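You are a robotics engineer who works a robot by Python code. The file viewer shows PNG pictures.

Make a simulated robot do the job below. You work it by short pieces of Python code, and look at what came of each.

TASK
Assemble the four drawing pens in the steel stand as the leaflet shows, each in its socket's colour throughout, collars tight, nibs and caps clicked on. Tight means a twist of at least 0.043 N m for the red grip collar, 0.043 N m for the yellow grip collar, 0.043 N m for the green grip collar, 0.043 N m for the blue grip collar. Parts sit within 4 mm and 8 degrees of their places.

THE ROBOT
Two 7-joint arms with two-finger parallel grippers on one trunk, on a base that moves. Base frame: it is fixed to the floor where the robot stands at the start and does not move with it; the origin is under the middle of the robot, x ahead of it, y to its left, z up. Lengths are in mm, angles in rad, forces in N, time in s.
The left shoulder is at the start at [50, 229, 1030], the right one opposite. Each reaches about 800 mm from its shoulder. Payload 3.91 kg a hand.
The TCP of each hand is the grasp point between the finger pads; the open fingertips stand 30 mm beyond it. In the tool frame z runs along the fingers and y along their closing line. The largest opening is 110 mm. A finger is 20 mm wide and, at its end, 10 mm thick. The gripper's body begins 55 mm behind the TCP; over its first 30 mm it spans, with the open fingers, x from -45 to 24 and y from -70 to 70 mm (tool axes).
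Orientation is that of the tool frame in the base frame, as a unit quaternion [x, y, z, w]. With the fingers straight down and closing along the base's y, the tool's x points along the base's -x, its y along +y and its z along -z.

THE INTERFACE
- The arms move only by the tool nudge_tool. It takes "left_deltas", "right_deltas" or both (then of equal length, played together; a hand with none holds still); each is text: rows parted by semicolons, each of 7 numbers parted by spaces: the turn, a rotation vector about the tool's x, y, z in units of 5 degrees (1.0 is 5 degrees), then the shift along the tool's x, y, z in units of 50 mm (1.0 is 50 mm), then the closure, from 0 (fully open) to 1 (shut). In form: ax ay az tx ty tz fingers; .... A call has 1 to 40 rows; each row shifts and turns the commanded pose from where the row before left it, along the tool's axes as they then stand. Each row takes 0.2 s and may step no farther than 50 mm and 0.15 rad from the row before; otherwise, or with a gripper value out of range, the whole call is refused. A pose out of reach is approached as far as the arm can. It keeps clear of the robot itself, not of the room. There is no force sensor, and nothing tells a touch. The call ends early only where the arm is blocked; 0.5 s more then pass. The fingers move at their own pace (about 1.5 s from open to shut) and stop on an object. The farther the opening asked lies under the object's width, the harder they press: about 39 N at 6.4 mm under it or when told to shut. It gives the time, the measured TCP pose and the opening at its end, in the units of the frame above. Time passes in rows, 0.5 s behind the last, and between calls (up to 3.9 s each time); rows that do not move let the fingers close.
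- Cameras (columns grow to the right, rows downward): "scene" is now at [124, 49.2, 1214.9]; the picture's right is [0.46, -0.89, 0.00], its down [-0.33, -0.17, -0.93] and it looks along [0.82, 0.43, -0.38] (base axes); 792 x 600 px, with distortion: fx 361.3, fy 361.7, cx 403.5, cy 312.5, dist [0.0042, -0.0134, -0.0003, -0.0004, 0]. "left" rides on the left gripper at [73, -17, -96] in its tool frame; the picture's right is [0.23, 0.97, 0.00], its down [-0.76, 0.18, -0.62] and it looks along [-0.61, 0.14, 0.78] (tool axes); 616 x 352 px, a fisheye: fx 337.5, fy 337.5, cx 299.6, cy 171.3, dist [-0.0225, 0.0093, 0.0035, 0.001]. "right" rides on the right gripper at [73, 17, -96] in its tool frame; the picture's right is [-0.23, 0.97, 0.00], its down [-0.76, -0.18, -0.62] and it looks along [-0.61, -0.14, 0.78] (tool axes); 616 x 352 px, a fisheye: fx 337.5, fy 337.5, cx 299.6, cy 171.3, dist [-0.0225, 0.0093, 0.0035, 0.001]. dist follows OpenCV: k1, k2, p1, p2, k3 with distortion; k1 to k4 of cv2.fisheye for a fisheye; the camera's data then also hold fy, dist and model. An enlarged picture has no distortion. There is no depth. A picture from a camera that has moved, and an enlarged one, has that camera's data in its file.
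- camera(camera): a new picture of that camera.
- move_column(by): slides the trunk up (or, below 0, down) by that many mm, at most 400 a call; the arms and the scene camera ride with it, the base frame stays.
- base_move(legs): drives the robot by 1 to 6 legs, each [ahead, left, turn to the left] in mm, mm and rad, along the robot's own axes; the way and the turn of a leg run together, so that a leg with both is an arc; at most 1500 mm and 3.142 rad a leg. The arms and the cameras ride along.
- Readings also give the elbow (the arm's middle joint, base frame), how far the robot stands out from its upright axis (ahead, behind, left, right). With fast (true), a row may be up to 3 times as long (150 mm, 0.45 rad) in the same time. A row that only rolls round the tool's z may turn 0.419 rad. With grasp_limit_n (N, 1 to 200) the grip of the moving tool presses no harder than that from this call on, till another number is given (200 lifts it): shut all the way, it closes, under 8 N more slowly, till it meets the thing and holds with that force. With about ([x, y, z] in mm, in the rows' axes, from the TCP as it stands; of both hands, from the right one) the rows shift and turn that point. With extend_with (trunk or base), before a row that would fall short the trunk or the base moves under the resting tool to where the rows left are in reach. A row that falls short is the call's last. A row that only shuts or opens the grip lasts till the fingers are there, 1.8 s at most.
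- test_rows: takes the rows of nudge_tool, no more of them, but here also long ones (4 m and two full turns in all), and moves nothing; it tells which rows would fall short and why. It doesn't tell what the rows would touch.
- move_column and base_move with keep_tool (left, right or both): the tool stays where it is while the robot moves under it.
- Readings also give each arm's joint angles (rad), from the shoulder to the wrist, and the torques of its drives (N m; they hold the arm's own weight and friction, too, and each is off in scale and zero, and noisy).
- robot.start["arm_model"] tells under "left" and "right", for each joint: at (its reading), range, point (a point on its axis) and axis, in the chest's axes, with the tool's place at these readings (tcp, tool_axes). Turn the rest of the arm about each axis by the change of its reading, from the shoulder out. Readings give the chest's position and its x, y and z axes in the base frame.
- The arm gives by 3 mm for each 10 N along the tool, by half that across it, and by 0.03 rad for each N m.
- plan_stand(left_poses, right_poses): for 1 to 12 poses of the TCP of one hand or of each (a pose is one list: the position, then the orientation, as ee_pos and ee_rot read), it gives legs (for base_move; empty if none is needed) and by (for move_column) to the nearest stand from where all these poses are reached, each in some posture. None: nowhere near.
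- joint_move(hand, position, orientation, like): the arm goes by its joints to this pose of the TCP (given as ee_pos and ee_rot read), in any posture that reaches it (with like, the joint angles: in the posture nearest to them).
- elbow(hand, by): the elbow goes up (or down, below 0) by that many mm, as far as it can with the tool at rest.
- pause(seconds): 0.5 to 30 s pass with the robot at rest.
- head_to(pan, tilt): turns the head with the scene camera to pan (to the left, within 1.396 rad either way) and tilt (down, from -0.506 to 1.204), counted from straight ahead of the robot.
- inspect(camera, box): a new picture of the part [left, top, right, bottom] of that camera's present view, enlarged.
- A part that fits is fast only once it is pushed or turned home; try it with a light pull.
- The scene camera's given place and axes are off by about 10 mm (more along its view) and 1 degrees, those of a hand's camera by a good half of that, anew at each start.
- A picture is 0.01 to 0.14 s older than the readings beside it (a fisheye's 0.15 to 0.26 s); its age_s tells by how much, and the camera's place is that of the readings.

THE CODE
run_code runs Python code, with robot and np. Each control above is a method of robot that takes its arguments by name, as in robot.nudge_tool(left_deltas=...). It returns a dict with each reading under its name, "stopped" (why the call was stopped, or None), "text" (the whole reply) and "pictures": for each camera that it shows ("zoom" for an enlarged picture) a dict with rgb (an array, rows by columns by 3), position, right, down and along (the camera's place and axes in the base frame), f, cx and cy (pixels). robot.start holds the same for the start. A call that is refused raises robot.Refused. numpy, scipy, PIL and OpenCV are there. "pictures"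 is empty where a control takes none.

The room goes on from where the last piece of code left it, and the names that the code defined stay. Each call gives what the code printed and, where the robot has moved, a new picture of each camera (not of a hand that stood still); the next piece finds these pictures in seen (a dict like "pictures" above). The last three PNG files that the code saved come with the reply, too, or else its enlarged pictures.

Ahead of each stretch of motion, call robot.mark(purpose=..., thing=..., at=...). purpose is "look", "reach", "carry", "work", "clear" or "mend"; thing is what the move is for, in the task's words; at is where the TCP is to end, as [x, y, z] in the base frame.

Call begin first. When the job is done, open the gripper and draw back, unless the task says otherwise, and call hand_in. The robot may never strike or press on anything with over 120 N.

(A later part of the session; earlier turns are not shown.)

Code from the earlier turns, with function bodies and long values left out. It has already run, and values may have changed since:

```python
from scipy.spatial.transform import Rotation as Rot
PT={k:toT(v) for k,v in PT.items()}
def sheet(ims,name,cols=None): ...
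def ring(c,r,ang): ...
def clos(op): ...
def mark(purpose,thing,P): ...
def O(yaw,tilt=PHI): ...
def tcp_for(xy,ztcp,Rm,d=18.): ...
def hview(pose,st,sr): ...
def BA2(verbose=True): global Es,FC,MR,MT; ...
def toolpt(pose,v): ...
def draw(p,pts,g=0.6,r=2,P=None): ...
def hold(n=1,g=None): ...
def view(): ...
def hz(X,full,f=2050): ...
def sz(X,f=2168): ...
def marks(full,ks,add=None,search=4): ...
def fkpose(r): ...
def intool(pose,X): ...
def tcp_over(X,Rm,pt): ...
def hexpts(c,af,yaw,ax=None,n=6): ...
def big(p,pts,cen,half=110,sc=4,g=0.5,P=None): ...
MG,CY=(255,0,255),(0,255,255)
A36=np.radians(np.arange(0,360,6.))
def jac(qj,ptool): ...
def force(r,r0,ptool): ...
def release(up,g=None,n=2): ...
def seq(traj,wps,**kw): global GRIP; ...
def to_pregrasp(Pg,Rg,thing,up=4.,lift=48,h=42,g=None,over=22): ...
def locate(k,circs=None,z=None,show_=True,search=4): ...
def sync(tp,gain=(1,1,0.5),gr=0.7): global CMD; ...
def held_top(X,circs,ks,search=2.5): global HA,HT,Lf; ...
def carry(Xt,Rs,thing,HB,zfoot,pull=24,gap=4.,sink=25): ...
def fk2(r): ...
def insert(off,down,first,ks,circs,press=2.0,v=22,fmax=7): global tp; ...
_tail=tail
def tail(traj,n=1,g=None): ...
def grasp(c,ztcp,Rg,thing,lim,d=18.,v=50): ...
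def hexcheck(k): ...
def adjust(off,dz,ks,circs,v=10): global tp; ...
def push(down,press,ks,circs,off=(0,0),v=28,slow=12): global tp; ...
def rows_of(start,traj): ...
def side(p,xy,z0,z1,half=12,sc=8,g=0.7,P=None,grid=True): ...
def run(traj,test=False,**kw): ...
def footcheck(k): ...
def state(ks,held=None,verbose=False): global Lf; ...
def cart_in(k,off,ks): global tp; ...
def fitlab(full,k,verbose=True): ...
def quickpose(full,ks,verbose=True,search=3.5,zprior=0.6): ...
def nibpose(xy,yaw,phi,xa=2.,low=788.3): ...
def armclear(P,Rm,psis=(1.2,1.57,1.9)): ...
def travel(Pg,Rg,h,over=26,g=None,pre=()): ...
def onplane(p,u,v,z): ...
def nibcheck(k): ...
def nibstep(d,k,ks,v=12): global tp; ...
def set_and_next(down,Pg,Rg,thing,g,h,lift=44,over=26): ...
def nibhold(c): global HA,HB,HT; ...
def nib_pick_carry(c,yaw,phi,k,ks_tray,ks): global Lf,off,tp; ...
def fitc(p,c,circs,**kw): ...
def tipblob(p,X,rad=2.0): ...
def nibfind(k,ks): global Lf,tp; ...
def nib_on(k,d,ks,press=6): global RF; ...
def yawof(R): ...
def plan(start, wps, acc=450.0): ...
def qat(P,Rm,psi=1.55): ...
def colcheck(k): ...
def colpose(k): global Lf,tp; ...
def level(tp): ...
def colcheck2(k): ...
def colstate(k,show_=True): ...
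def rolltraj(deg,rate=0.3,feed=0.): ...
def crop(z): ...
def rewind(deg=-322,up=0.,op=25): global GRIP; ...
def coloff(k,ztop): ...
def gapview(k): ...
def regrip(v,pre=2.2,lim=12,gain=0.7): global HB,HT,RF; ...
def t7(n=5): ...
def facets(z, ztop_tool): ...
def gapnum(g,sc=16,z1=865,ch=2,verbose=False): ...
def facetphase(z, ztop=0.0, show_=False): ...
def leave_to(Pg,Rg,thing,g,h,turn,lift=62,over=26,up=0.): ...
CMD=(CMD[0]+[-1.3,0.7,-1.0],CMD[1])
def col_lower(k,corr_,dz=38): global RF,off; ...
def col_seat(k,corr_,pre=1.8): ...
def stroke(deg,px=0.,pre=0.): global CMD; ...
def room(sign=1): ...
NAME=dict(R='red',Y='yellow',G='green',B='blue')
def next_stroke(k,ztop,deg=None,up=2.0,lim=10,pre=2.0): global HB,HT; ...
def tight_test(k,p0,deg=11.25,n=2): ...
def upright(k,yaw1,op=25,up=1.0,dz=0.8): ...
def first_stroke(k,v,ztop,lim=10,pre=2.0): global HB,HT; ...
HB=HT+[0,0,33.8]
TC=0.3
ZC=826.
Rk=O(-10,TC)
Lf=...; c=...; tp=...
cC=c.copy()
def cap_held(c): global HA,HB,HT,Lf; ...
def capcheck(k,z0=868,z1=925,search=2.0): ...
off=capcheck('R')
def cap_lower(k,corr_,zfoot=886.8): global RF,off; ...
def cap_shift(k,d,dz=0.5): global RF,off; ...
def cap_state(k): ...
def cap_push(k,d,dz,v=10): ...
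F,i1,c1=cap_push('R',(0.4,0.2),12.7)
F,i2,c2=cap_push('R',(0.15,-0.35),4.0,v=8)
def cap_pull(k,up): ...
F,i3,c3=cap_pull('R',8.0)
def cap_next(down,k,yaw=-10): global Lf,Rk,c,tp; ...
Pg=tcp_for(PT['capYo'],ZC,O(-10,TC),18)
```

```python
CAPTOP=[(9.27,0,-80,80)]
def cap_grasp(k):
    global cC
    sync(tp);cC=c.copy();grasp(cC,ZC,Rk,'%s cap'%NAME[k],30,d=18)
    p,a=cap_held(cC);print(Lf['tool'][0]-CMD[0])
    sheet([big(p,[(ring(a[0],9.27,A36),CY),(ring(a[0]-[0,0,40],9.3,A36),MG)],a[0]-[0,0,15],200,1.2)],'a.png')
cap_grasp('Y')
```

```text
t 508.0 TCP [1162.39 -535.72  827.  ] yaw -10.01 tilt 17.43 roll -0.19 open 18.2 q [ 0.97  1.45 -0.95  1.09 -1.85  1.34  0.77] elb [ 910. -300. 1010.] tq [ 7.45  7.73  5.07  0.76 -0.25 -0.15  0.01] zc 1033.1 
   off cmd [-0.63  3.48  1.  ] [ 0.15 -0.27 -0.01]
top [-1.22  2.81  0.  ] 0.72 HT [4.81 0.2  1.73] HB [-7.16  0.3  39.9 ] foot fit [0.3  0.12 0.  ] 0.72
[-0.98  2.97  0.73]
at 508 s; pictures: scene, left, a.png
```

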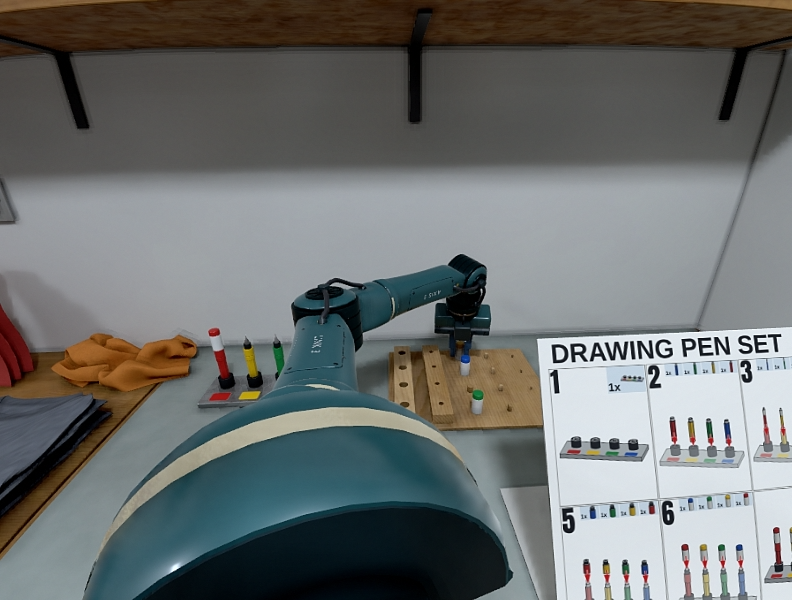

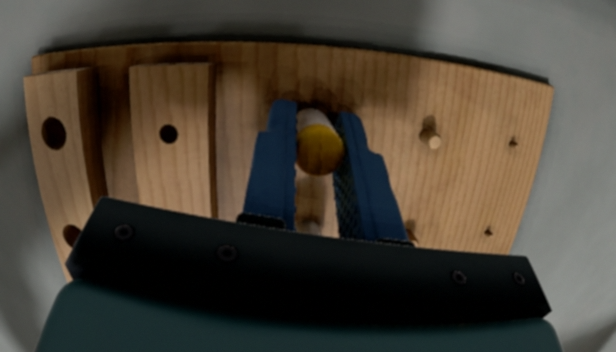

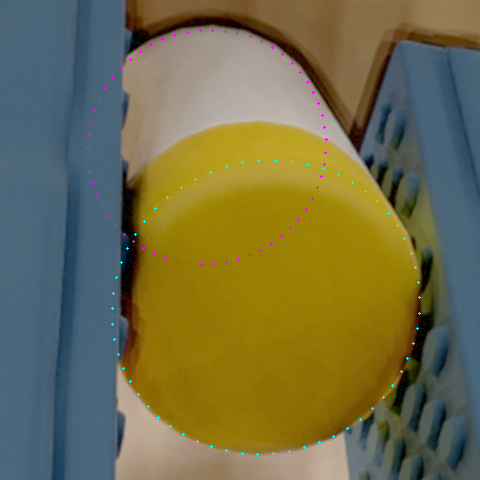

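```python
def cap_carry(k,yaw,bias=(0.7,-0.5),zf=891):
    global off
    Rs=O(yaw,TC)
    carry(np.r_[PT['pb'+k+'o'][:2]+np.array(bias),zf],Rs,'%s cap'%NAME[k],HB,922,pull=20,gap=4,sink=21)
    colpose(k);print(tp[0]-CMD[0],np.degrees(Rot.from_matrix(level(tp)).as_rotvec()));off=capcheck(k,865,920,search=2.5)
cap_carry('Y',23,bias=(1.2,0.8),zf=892)
```

```text
t 513.3 TCP [1097.49 -106.22  936.6 ] yaw 22.76 tilt 17.26 roll 0.18 open 18.2 q [ 1.49  2.41 -1.31  1.38 -1.74  1.54  0.67] elb [ 760.  -61. 1057.] tq [-6.75  0.54  5.43 -0.01 -0.12 -0.21  0.  ] zc 1031.7 
   off cmd [-0.06  2.1   0.37] [-0.13 -0.14 -0.24]
[-0.14  1.87  0.05] [0.32 0.05 0.  ]
foot - neck top [ 1.2   2.6  12.06] socket fit [-0.24  0.56] 0.67 collar fit [-0.4  -0.75] 0.27 foot fit [0.21 0.33] 0.72 => off [1.65 2.36] [1.81 3.68]
at 513 s; pictures: scene, left, a.png
```

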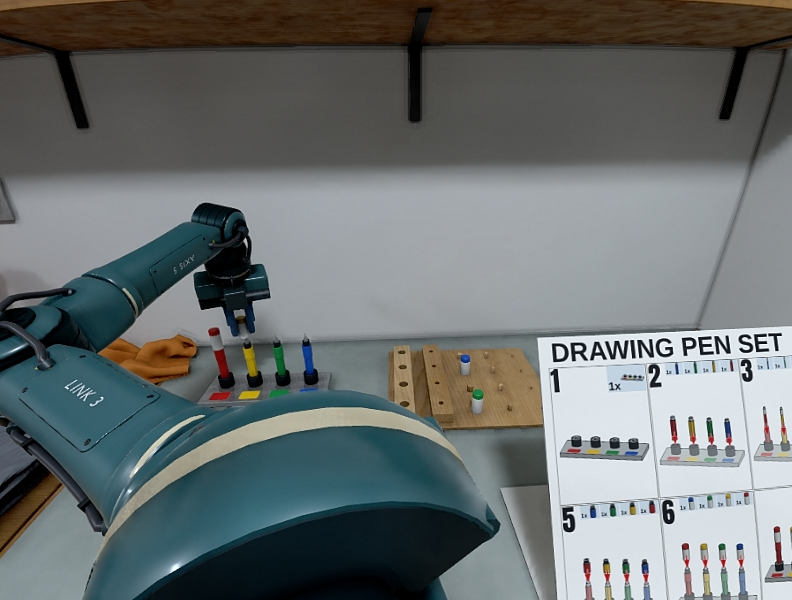

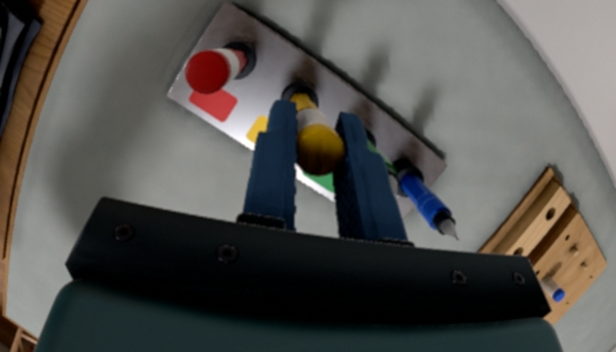

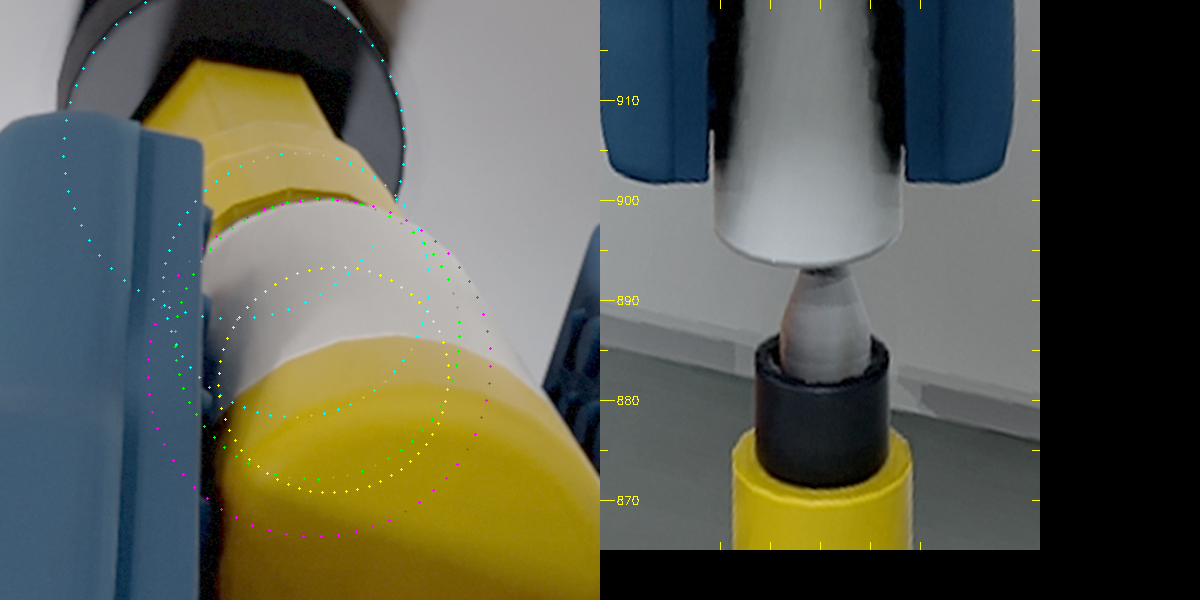

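```python
cap_lower('Y',(-1.3,-1.8))
```

```text
t 514.6 TCP [1096.19 -108.82  926.6 ] yaw 22.78 tilt 17.20 roll 0.03 open 18.2 q [ 1.5   2.42 -1.34  1.4  -1.74  1.52  0.68] elb [ 754.  -62. 1050.] tq [-6.12  0.49  5.47  0.06 -0.17 -0.21  0.02] zc 1031.7 
   off cmd [-0.1   1.53 -0.36] [-0.33 -0.08 -0.22]
[ 0.17  1.44 -0.32] [ 0.26 -0.05  0.  ]
foot - neck top [0.18 0.19 2.42] socket fit [0.47 0.17] 0.68 collar fit [-0.26 -1.55] 0.24 foot fit [0.24 0.31] 0.76 => off [-0.04  0.33] [0.69 2.05]
at 515 s; pictures: scene, left, a.png
```

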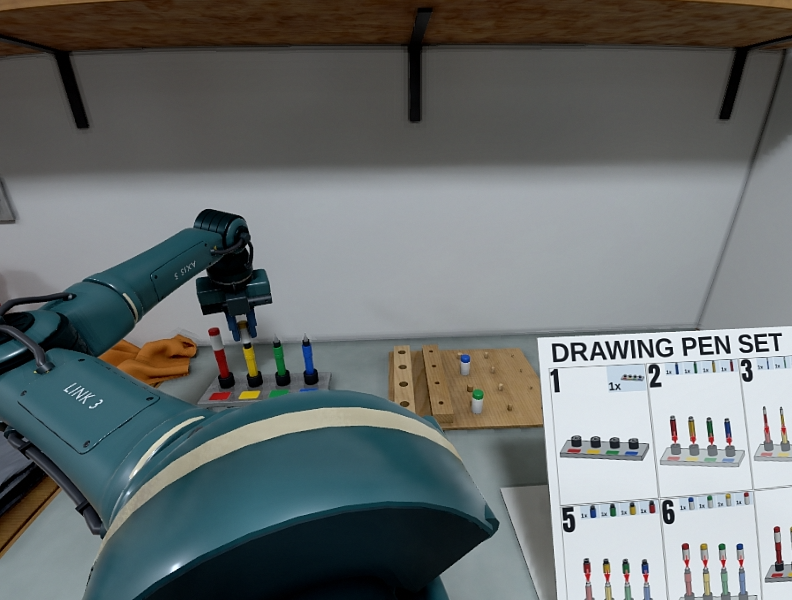

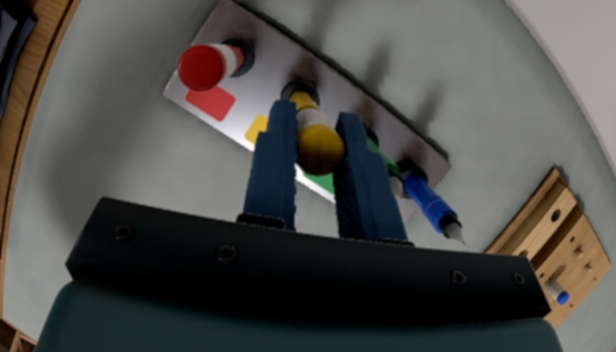

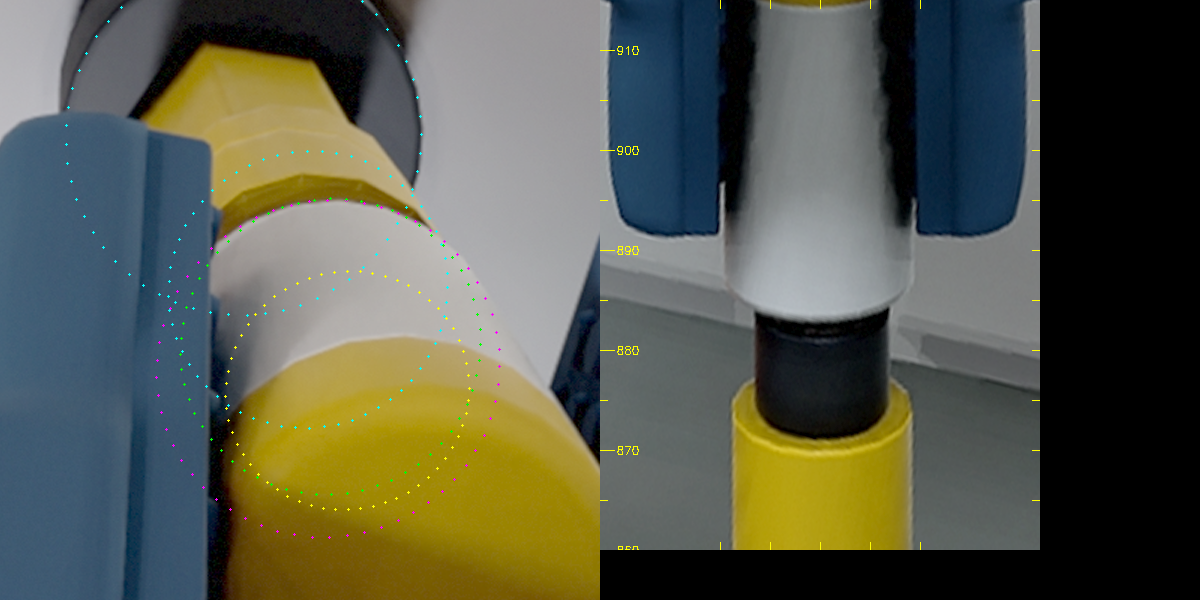

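```python
F,i1,c1=cap_push('Y',(0.,-0.1),13.5,v=12)
if F[2]<9 and toolpt(tp,HB)[2]<877:
    F,i2,c2=cap_push('Y',(0.,0.),4.5,v=8);sheet([i1,i2,c2],'a.png')
else: sheet([i1,c1],'a.png')
```

```text
t 516.5 TCP [1094.88 -107.11  915.  ] yaw 22.90 tilt 17.63 roll 0.23 open 18.2 q [ 1.52  2.43 -1.38  1.41 -1.75  1.5   0.69] elb [ 753.  -59. 1043.] tq [-6.36  0.37  3.54  0.24 -0.03  0.12  0.02] zc 1031.7 
   off cmd [-1.41  3.33  1.54] [-0.36 -0.55 -0.1 ]
F [ 0.35 -0.24  4.93] read-cmd [-1.21  3.27  1.66] top slip [ 0.02 -0.09  0.  ] 0.55 foot z 874.92
t 517.9 TCP [1097.23 -107.98  914.1 ] yaw 22.77 tilt 17.67 roll 0.10 open 18.2 q [ 1.52  2.42 -1.37  1.41 -1.75  1.51  0.69] elb [ 756.  -65. 1042.] tq [-5.73 -0.14  1.14 -0.57 -0.12  0.34 -0.04] zc 1027.6 
   off cmd [0.94 2.47 5.14] [-0.23 -0.53 -0.23]
F [-0.91 -1.53 12.34] read-cmd [0.34 2.16 4.9 ] top slip [ 0.02 -0.07  0.  ] 0.62 foot z 873.67
at 518 s; pictures: scene, left, a.png
```

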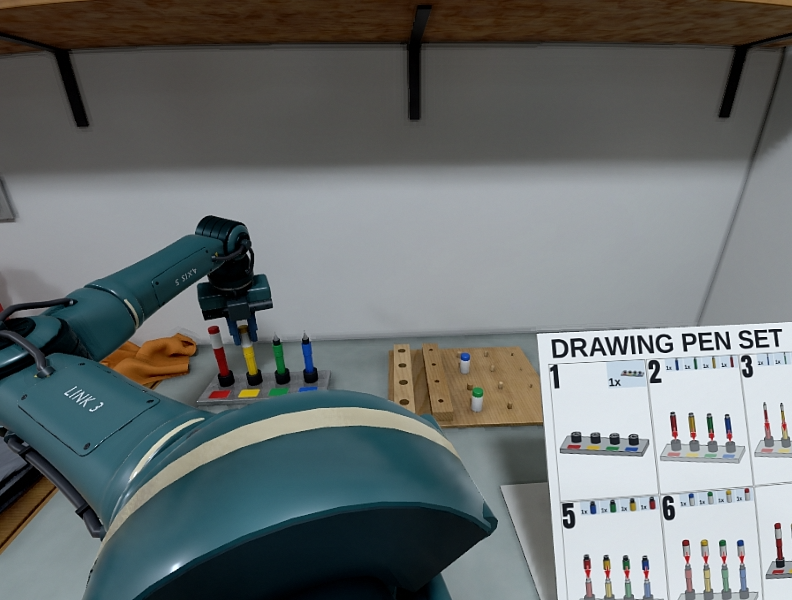

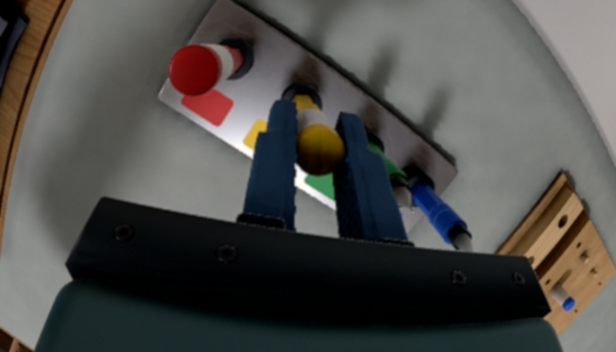

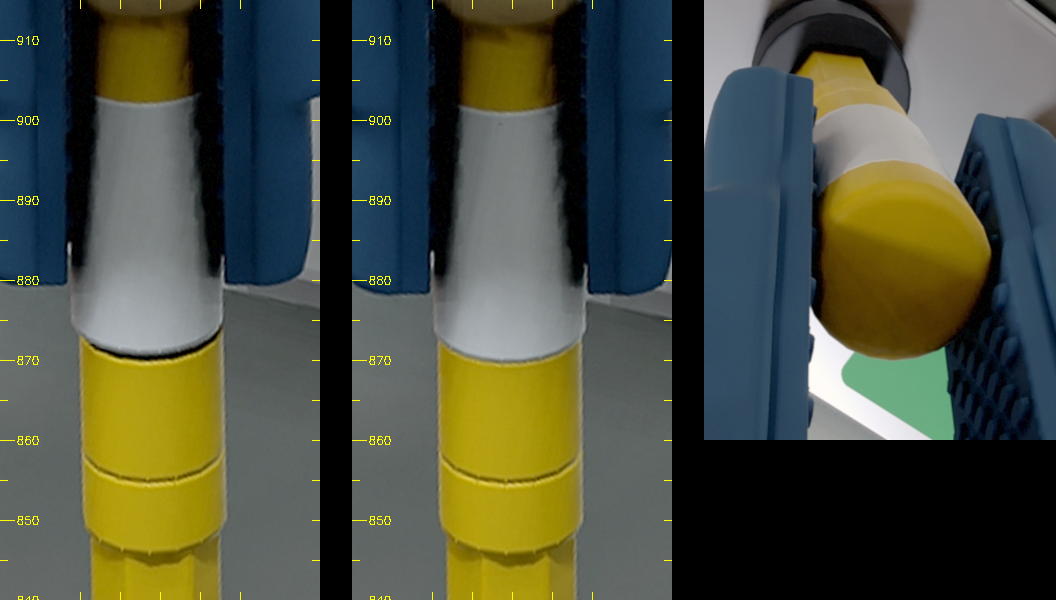

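```python
F,i3,c3=cap_pull('Y',7.5);sheet([i2,i3,c3],'a.png')
```

```text
t 519.6 TCP [1097.02 -108.43  916.7 ] yaw 22.80 tilt 17.40 roll -0.14 open 18.2 q [ 1.51  2.42 -1.36  1.4  -1.75  1.51  0.68] elb [ 756.  -61. 1045.] tq [-5.96  0.51  5.79 -0.54 -0.57 -0.04 -0.09] zc 1026.1 
   off cmd [0.73 2.02 0.24] [-0.11 -0.19 -0.2 ]
F [ 0.27 -1.48 -0.98] read-cmd [ 0.73  1.95 -0.19] top slip [-0.01 -0.07 -0.  ] 0.62 foot z 876.05
at 520 s; pictures: scene, a.png
```

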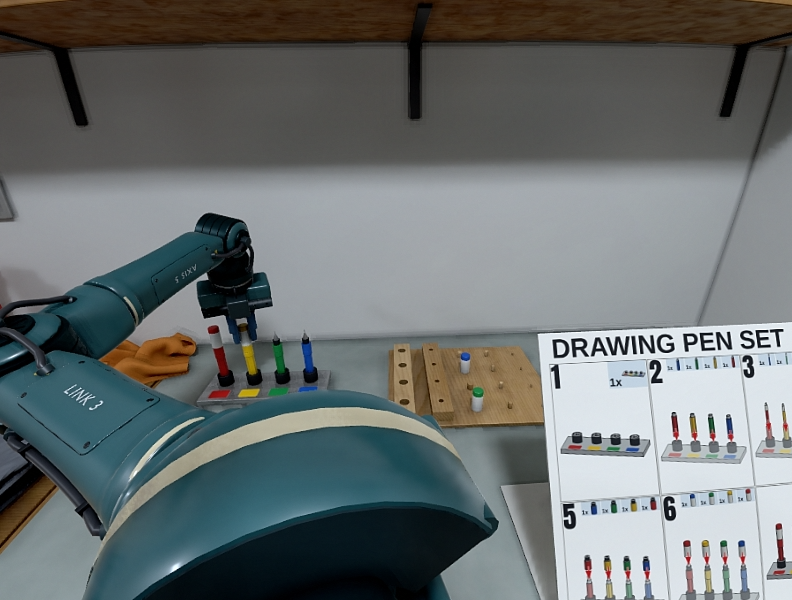

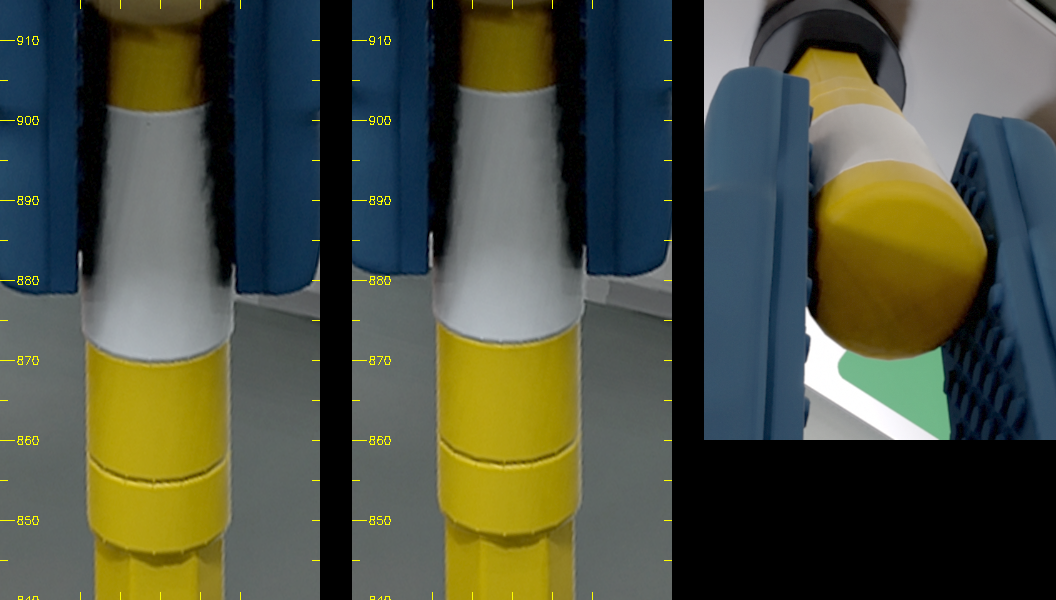

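```python
ims=[]
for k,dz in (('R',0),('Y',2.3)):
    X=PT['pb'+k+'o'];zs=sz(X+[0,0,8],4300);ims.append(side(zs,X,850+dz,880+dz,13,18,grid=False))
sheet(ims,'a.png')
```

```text
at 520 s; pictures: a.png
```

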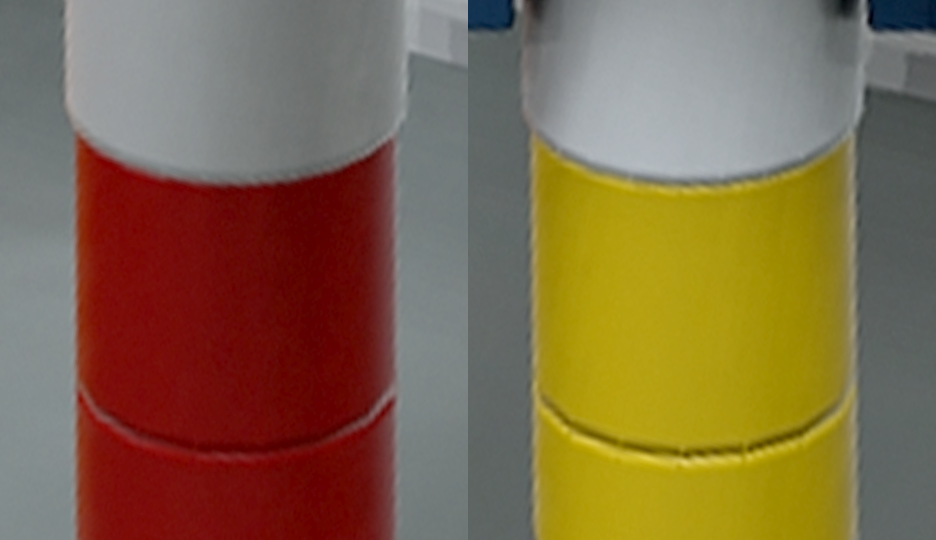

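```python
Pg=tcp_for(PT['capGo'],ZC,O(-10,TC),18);print(armclear(Pg,O(-10,TC)),armclear(Pg+[0,0,68],O(-10,TC)))
cap_next(2.9,'G')
```

```text
[(1.2, 147, array([ 0.36,  1.85, -0.65,  1.94, -1.73,  1.17,  1.45])), (1.57, 149, array([ 1.79,  1.72, -1.84,  1.94, -1.91,  1.47,  1.37])), (1.9, 149, array([-0.41,  1.24,  0.58,  1.94, -2.1 ,  1.72,  1.25]))] [(1.2, 147, array([ 0.36,  1.97, -0.51,  1.93, -1.56,  1.26,  1.37])), (1.57, 147, array([ 1.12,  1.74, -1.03,  1.93, -1.76,  1.57,  1.34])), (1.9, 146, array([-0.46,  1.36,  0.77,  1.93, -1.96,  1.83,  1.26]))]
t 520.2 TCP [1095.45 -109.47  914.5 ] yaw 22.80 tilt 17.40 roll -0.14 open 18.2 q [ 1.51  2.42 -1.37  1.41 -1.75  1.51  0.69] elb [ 754.  -62. 1046.] tq [-6.11  1.16  4.5  -0.57 -0.43 -0.06 -0.08] zc 1026.2 
   off cmd [-0.84  0.98  0.94] [-0.11 -0.19 -0.2 ]
t 521.0 TCP [1097.35 -107.48  912.  ] yaw 22.80 tilt 17.40 roll -0.14 open 26.9 q [ 1.51  2.42 -1.37  1.4  -1.75  1.51  0.68] elb [ 757.  -60. 1044.] tq [-6.7   0.66  5.45  0.57 -0.2  -0.23  0.05] zc 1026.1 
   off cmd [ 1.06  2.97 -1.56] [-0.11 -0.19 -0.2 ]
t 525.3 TCP [ 981.74 -531.23  867.8 ] yaw -9.91 tilt 17.30 roll -0.08 open 26.9 q [ 1.23  1.74 -1.2   1.95 -1.8   1.51  1.36] elb [ 891. -219. 1045.] tq [ 4.73  3.97  5.37 -0.17 -0.27  0.02 -0.03] zc 1028.6 
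   off cmd [-0.79  1.96 -0.2 ] [ 0.06 -0.12  0.09]
   capG [-0.27 -0.05  0.  ] [9.29] 1.0 
pose fix [ 0.26  0.05 -0.02] n 1 res 0.0 | true-cmd [-0.89  2.07 -0.14] [ 0.   -0.15  0.07]
found capG [ 987.77 -534.12  826.55] moved [-0.01  0.    0.  ] [9.29] 1.0
at 525 s; pictures: scene, left, a.png
```

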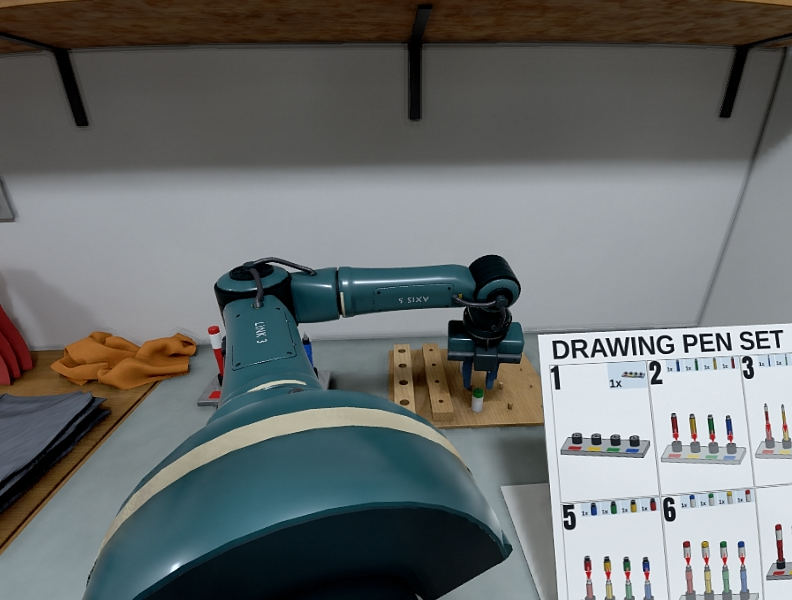

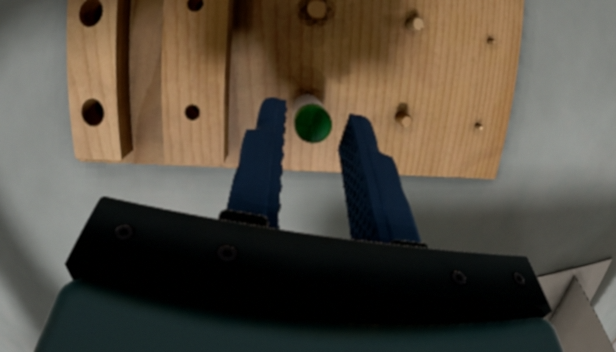

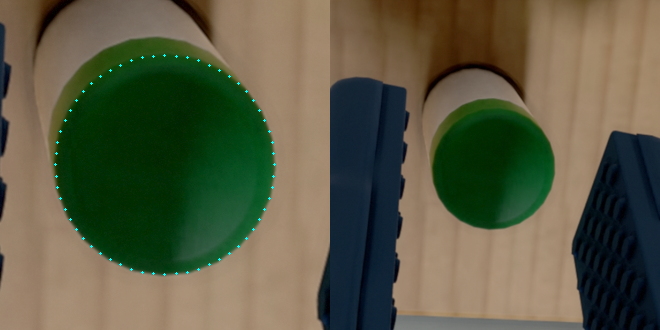

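```python
def cap_grasp(k):
    global cC
    sync(tp,gain=(0.7,0.7,0.4));cC=c.copy();grasp(cC,ZC,Rk,'%s cap'%NAME[k],30,d=18)
    p,a=cap_held(cC);print(Lf['tool'][0]-CMD[0])
    sheet([big(p,[(ring(a[0],9.27,A36),CY),(ring(a[0]-[0,0,40],9.3,A36),MG)],a[0]-[0,0,15],200,1.2)],'a.png')
cap_grasp('G')
```

```text
t 527.7 TCP [ 983.5  -531.71  825.8 ] yaw -10.27 tilt 17.29 roll -0.13 open 17.9 q [ 1.16  1.73 -1.28  1.94 -1.85  1.38  1.39] elb [ 892. -226. 1046.] tq [ 4.37  3.91  5.67  0.14 -0.26 -0.02  0.05] zc 1028.6 
   off cmd [ 0.97  1.48 -0.2 ] [ 0.11 -0.12 -0.27]
top [-0.42  1.25  0.  ] 0.8 HT [4.24 0.14 0.6 ] HB [-7.65  0.17 38.79] foot fit [0.26 0.13 0.  ] 0.76
[ 0.69  1.22 -0.14]
at 528 s; pictures: scene, left, a.png
```

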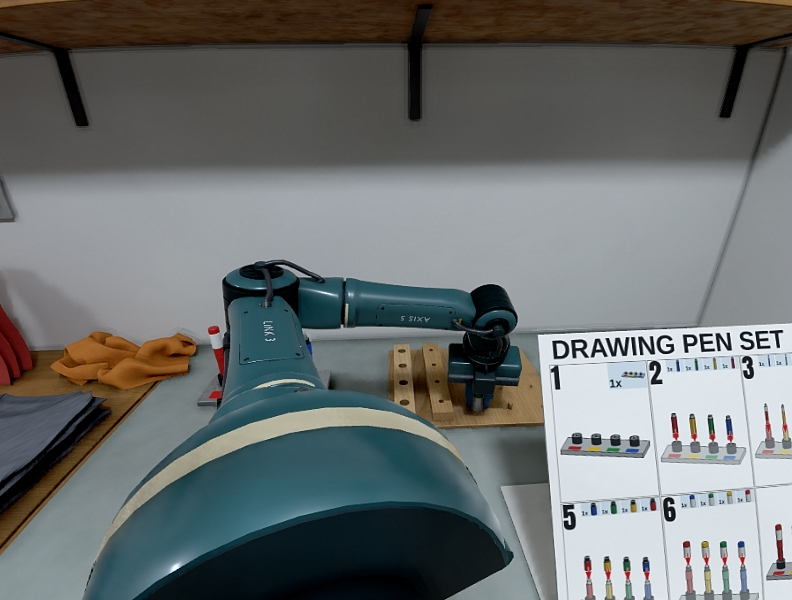

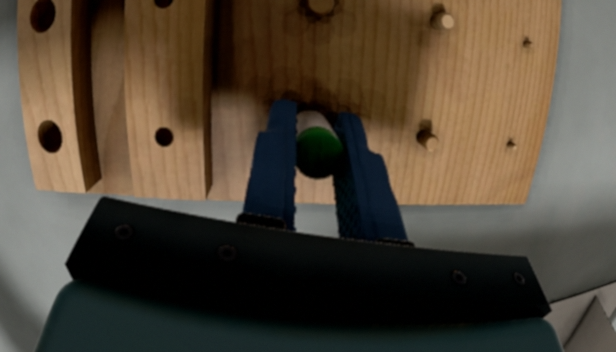

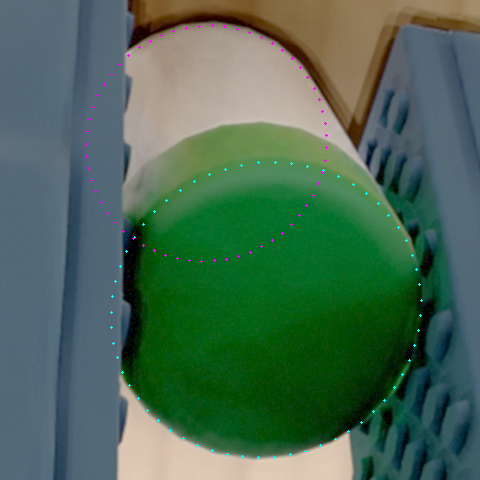

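```python
cap_carry('G',19,bias=(0.2,-1.0),zf=892)
```

```text
t 532.6 TCP [1098.56 -165.16  934.7 ] yaw 18.95 tilt 17.11 roll 0.29 open 17.9 q [ 1.54  2.34 -1.31  1.49 -1.78  1.6   0.75] elb [ 772.  -73. 1042.] tq [-5.05 -0.67  5.62  0.17 -0.21 -0.24  0.03] zc 1033.2 
   off cmd [ 1.8   0.56 -0.62] [-0.3  -0.01 -0.05]
[ 1.6   0.44 -1.02] [ 0.37 -0.14  0.  ]
foot - neck top [ 1.77 -0.77 10.97] socket fit [0.31 0.44] 0.68 collar fit [0.03 0.  ] 0.45 foot fit [0.2  0.23] 0.8 => off [ 1.66 -0.98] [ 1.94 -0.54]
at 533 s; pictures: scene, left, a.png
```

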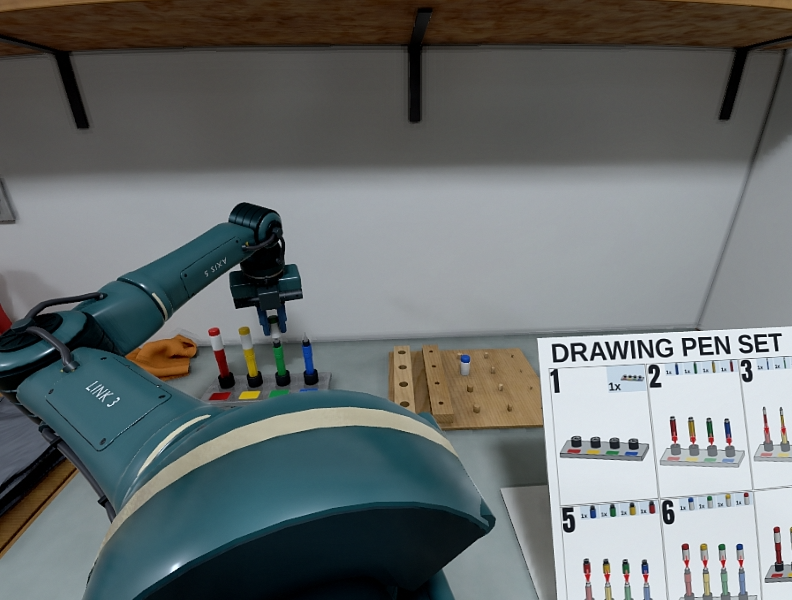

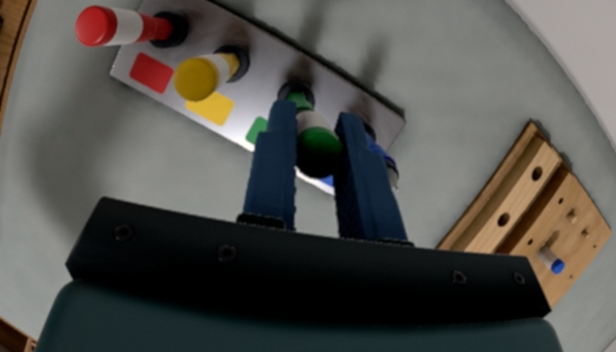

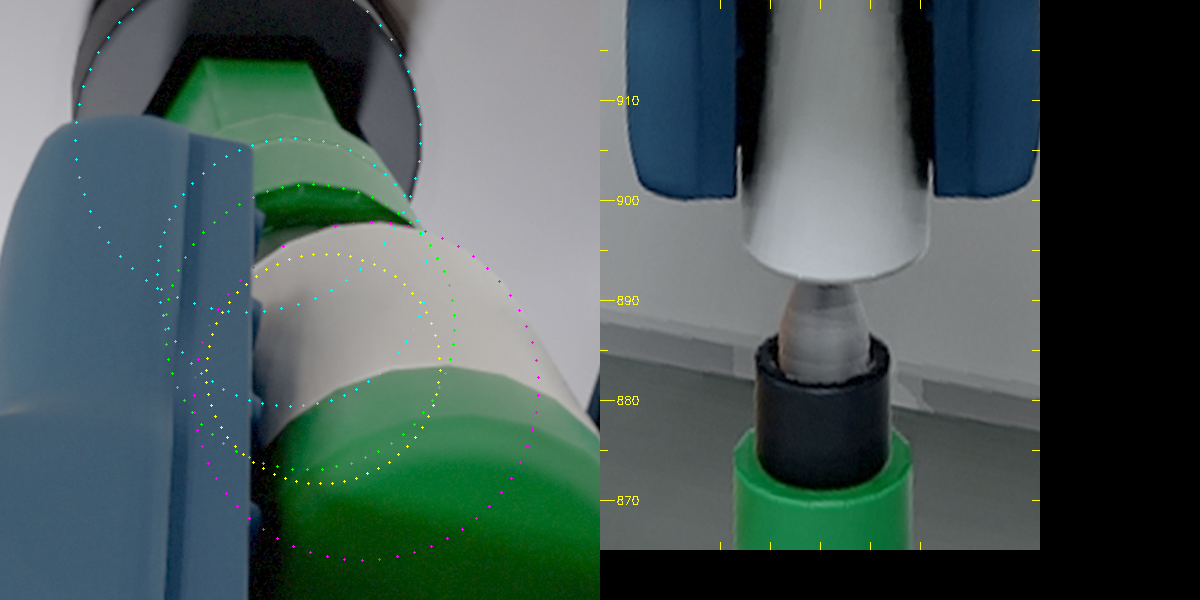

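```python
cap_lower('G',(-1.25,0.6))
```

```text
t 533.9 TCP [1096.82 -165.13  926.6 ] yaw 18.66 tilt 17.17 roll -0.23 open 17.9 q [ 1.55  2.35 -1.33  1.5  -1.78  1.59  0.76] elb [ 772.  -75. 1044.] tq [-4.66 -0.17  5.49  0.44 -0.21 -0.21 -0.04] zc 1033.2 
   off cmd [ 1.4   0.25 -0.52] [-0.16  0.23 -0.34]
[ 1.23  0.22 -0.19] [-0.12 -0.13  0.  ]
foot - neck top [ 0.06 -0.31  3.62] socket fit [-0.15  0.85] 0.67 collar fit [-0.87 -2.18] 0.35 foot fit [0.22 0.27] 0.76 => off [ 0.43 -0.9 ] [1.15 2.13]
at 534 s; pictures: scene, left, a.png
```

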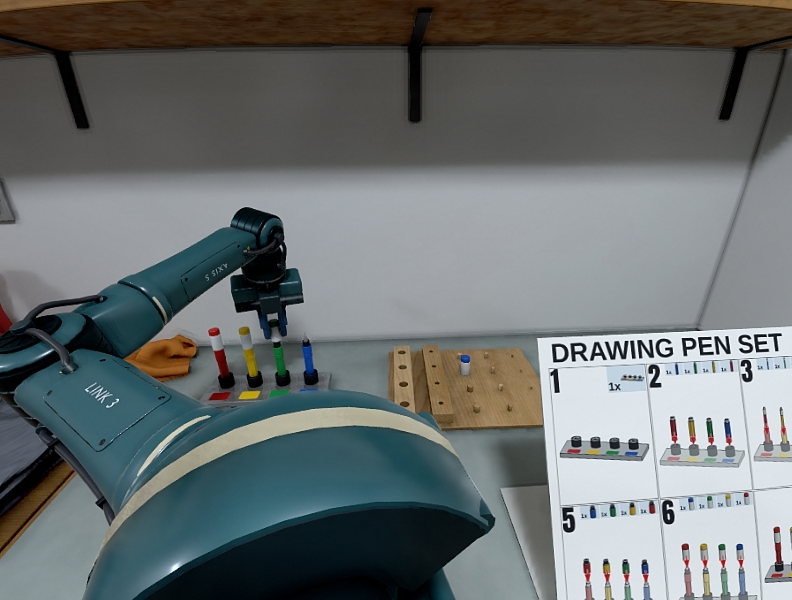

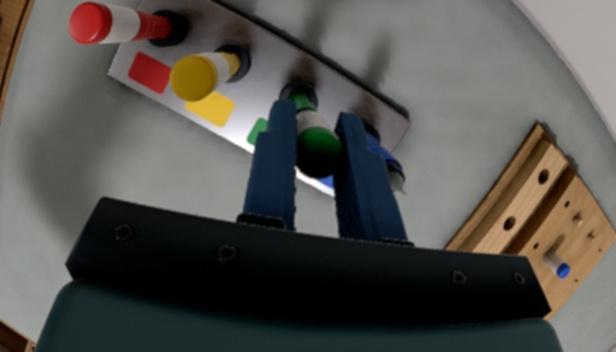

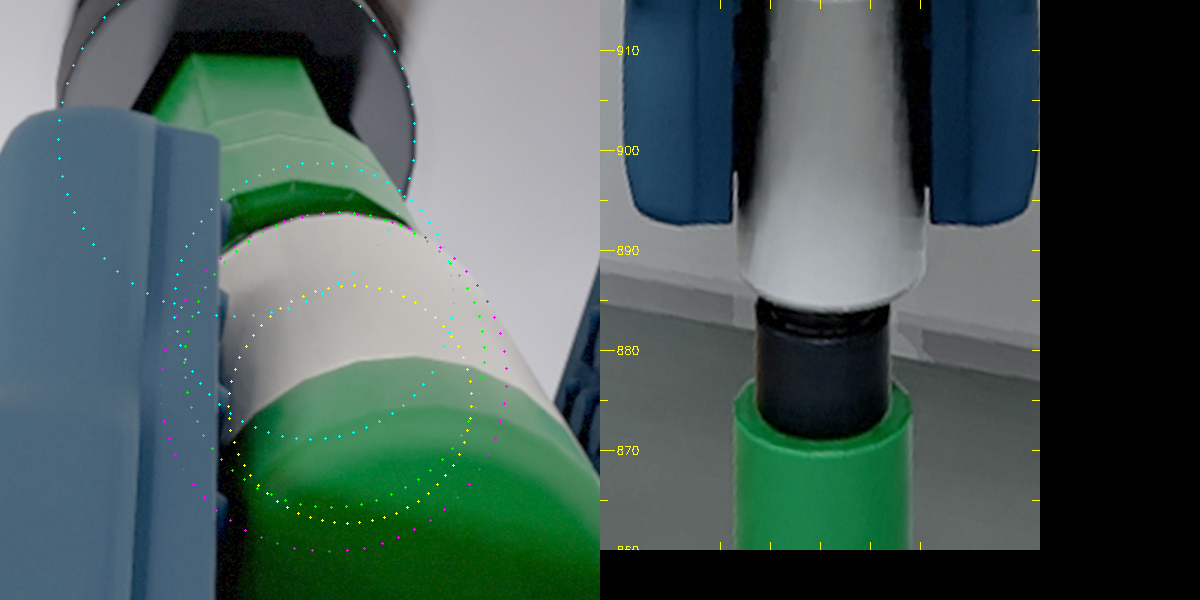

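```python
def cap_on(k,d,dz):
    global i1,i2,F
    F,i1,c1=cap_push(k,d,dz,v=12)
    if F[2]<9 and toolpt(tp,HB)[2]<877:
        F,i2,c2=cap_push(k,(0.,0.),4.5,v=8);sheet([i1,i2,c2],'a.png')
    else: sheet([i1,c1],'a.png')
cap_on('G',(-0.2,0.5),14.2)
```

```text
t 536.0 TCP [1095.12 -165.23  915.1 ] yaw 18.81 tilt 17.44 roll -0.23 open 17.9 q [ 1.56  2.37 -1.37  1.52 -1.79  1.55  0.77] elb [ 771.  -72. 1039.] tq [-4.74 -0.23  4.06  0.65  0.05  0.08 -0.02] zc 1033.2 
   off cmd [-0.1  -0.35  2.18] [-0.07 -0.02 -0.19]
F [0.75 0.21 3.7 ] read-cmd [ 0.02 -0.36  1.98] top slip [ 0.03 -0.09  0.01] 0.8 foot z 875.61
t 537.3 TCP [1095.6  -164.68  913.1 ] yaw 18.76 tilt 17.67 roll 0.11 open 17.9 q [ 1.57  2.37 -1.38  1.52 -1.79  1.54  0.77] elb [ 767.  -71. 1036.] tq [-4.74 -0.21  2.12 -0.12  0.12  0.31 -0.04] zc 1031.8 
   off cmd [0.38 0.2  4.68] [-0.32 -0.34 -0.24]
F [ 0.2  -0.49  9.43] read-cmd [0.31 0.22 4.77] top slip [ 0.04 -0.08  0.01] 0.82 foot z 873.91
at 537 s; pictures: scene, left, a.png
```

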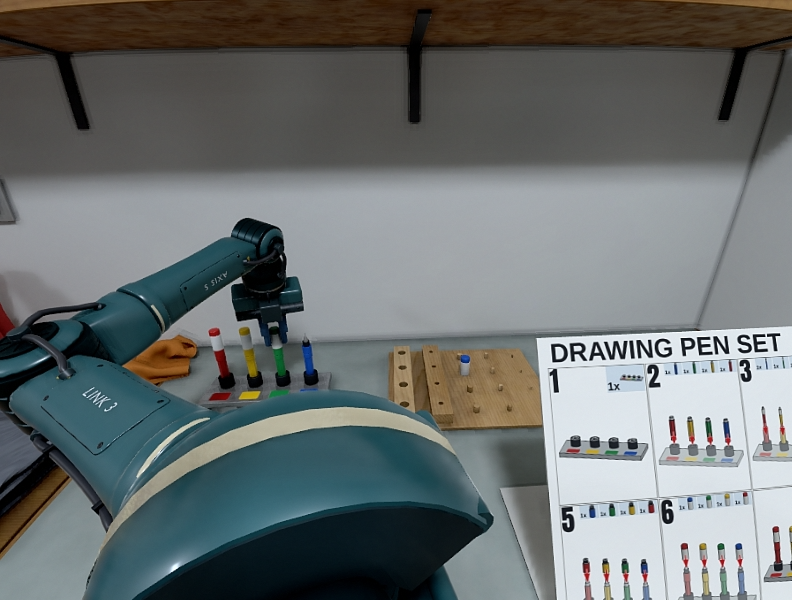

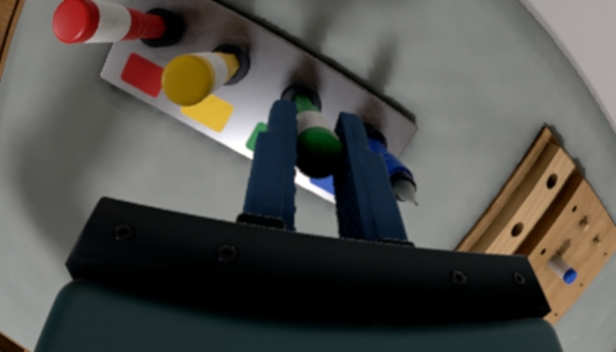

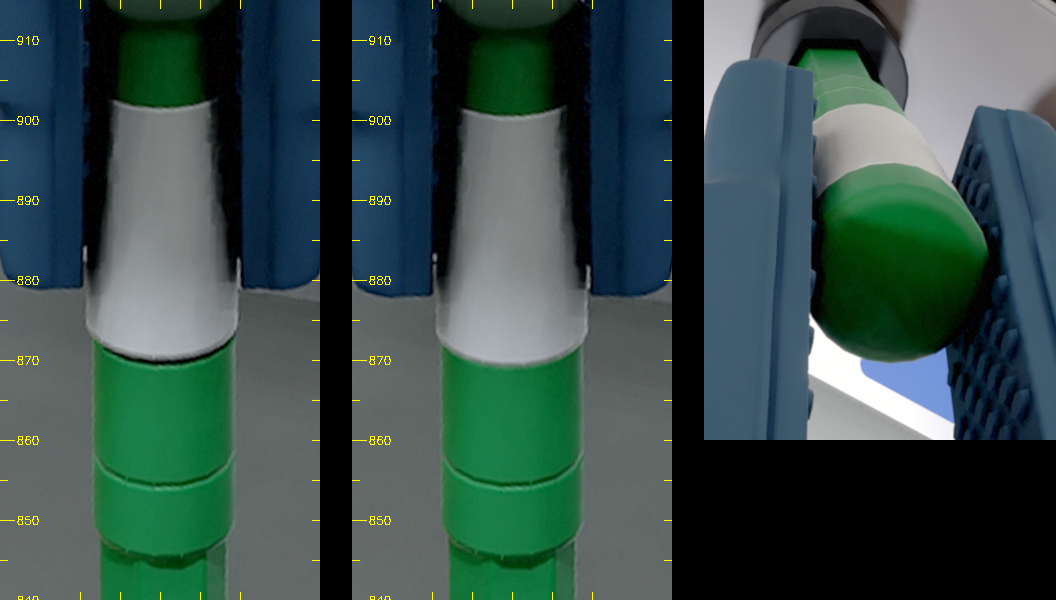

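```python
F,i3,c3=cap_pull('G',7.2);sheet([i2,i3,c3],'a.png')
```

```text
t 538.6 TCP [1097.87 -164.51  916.1 ] yaw 19.01 tilt 17.27 roll -0.13 open 17.9 q [ 1.56  2.36 -1.36  1.51 -1.79  1.55  0.77] elb [ 773.  -71. 1038.] tq [-5.12 -0.55  5.73  0.19 -0.23 -0.2   0.01] zc 1033.5 
   off cmd [2.66 0.37 0.48] [-0.22  0.1   0.01]
F [ 0.09 -0.01 -0.64] read-cmd [1.97 0.37 0.2 ] top slip [ 0.02 -0.07  0.01] 0.78 foot z 876.51
at 539 s; pictures: scene, a.png
```

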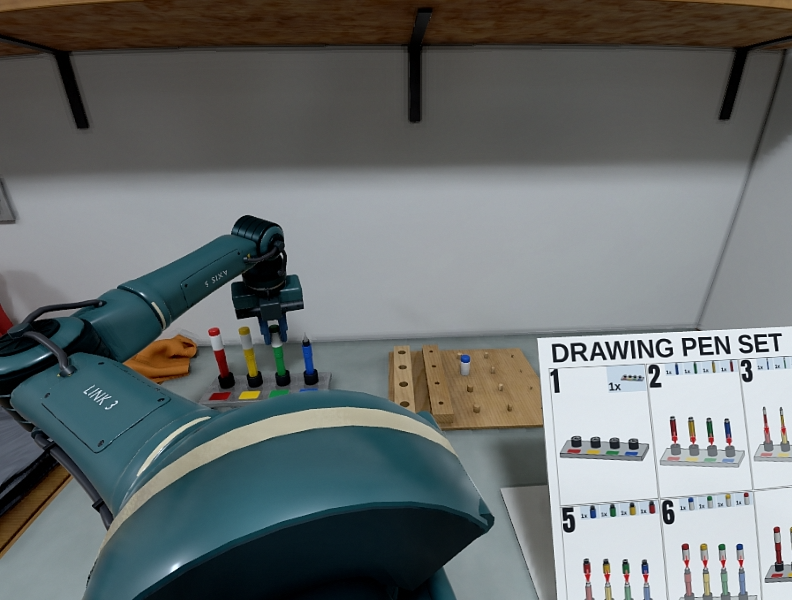

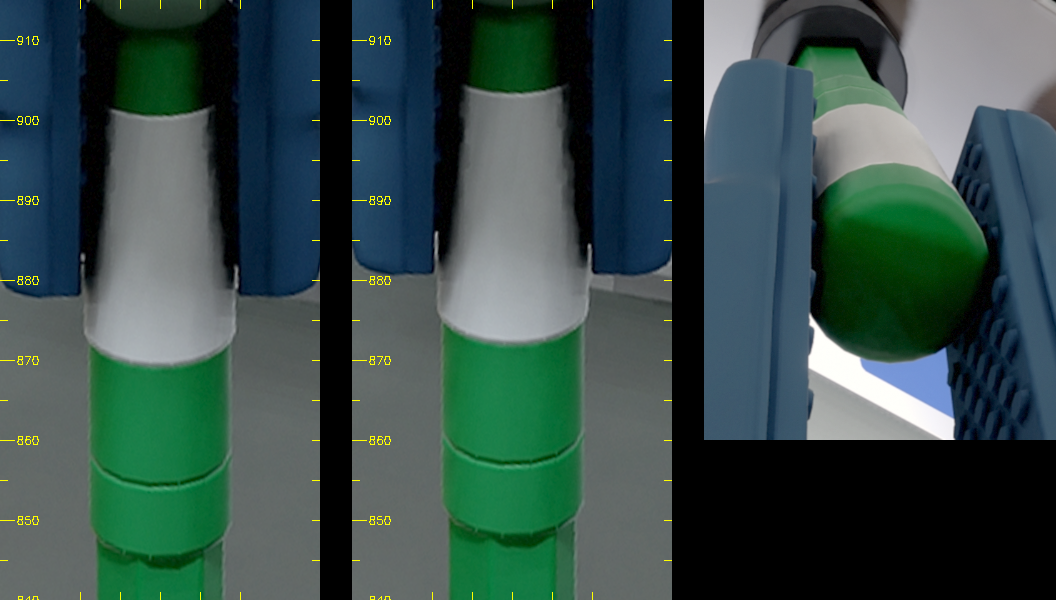

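```python
cap_next(3.3,'B')
```

```text
t 539.3 TCP [1096.07 -164.12  913.1 ] yaw 18.78 tilt 17.35 roll -0.02 open 17.9 q [ 1.56  2.37 -1.37  1.52 -1.79  1.54  0.77] elb [ 768.  -71. 1038.] tq [-4.68 -0.46  4.84  0.07 -0.23 -0.06 -0.04] zc 1033.5 
   off cmd [0.85 0.76 0.78] [-0.3  -0.   -0.22]
t 539.9 TCP [1094.46 -165.48  911.9 ] yaw 18.78 tilt 17.35 roll -0.02 open 27.1 q [ 1.56  2.37 -1.38  1.52 -1.79  1.54  0.77] elb [ 768.  -71. 1036.] tq [-5.37 -0.98  5.63 -0.07 -0.16 -0.15  0.01] zc 1033.5 
   off cmd [-0.76 -0.59 -0.42] [-0.3  -0.   -0.22]
t 543.8 TCP [1102.08 -537.37  866.9 ] yaw -10.28 tilt 16.94 roll -0.06 open 27.1 q [ 1.29  1.59 -1.23  1.42 -1.82  1.46  0.96] elb [ 906. -262. 1033.] tq [ 6.17  3.4   5.54  0.3  -0.22 -0.17 -0.02] zc 1030.5 
   off cmd [-0.7  -0.45 -1.1 ] [ 0.1   0.24 -0.28]
   capB [-0.88  1.14  0.  ] [9.24] 1.0 
pose fix [ 0.87 -1.14 -0.04] n 1 res 0.1 | true-cmd [ 0.5  -1.26 -0.95] [ 0.1   0.22 -0.24]
found capB [1108.01 -537.84  826.52] moved [-0.01  0.01  0.  ] [9.21] 1.0
at 544 s; pictures: scene, left, a.png
```

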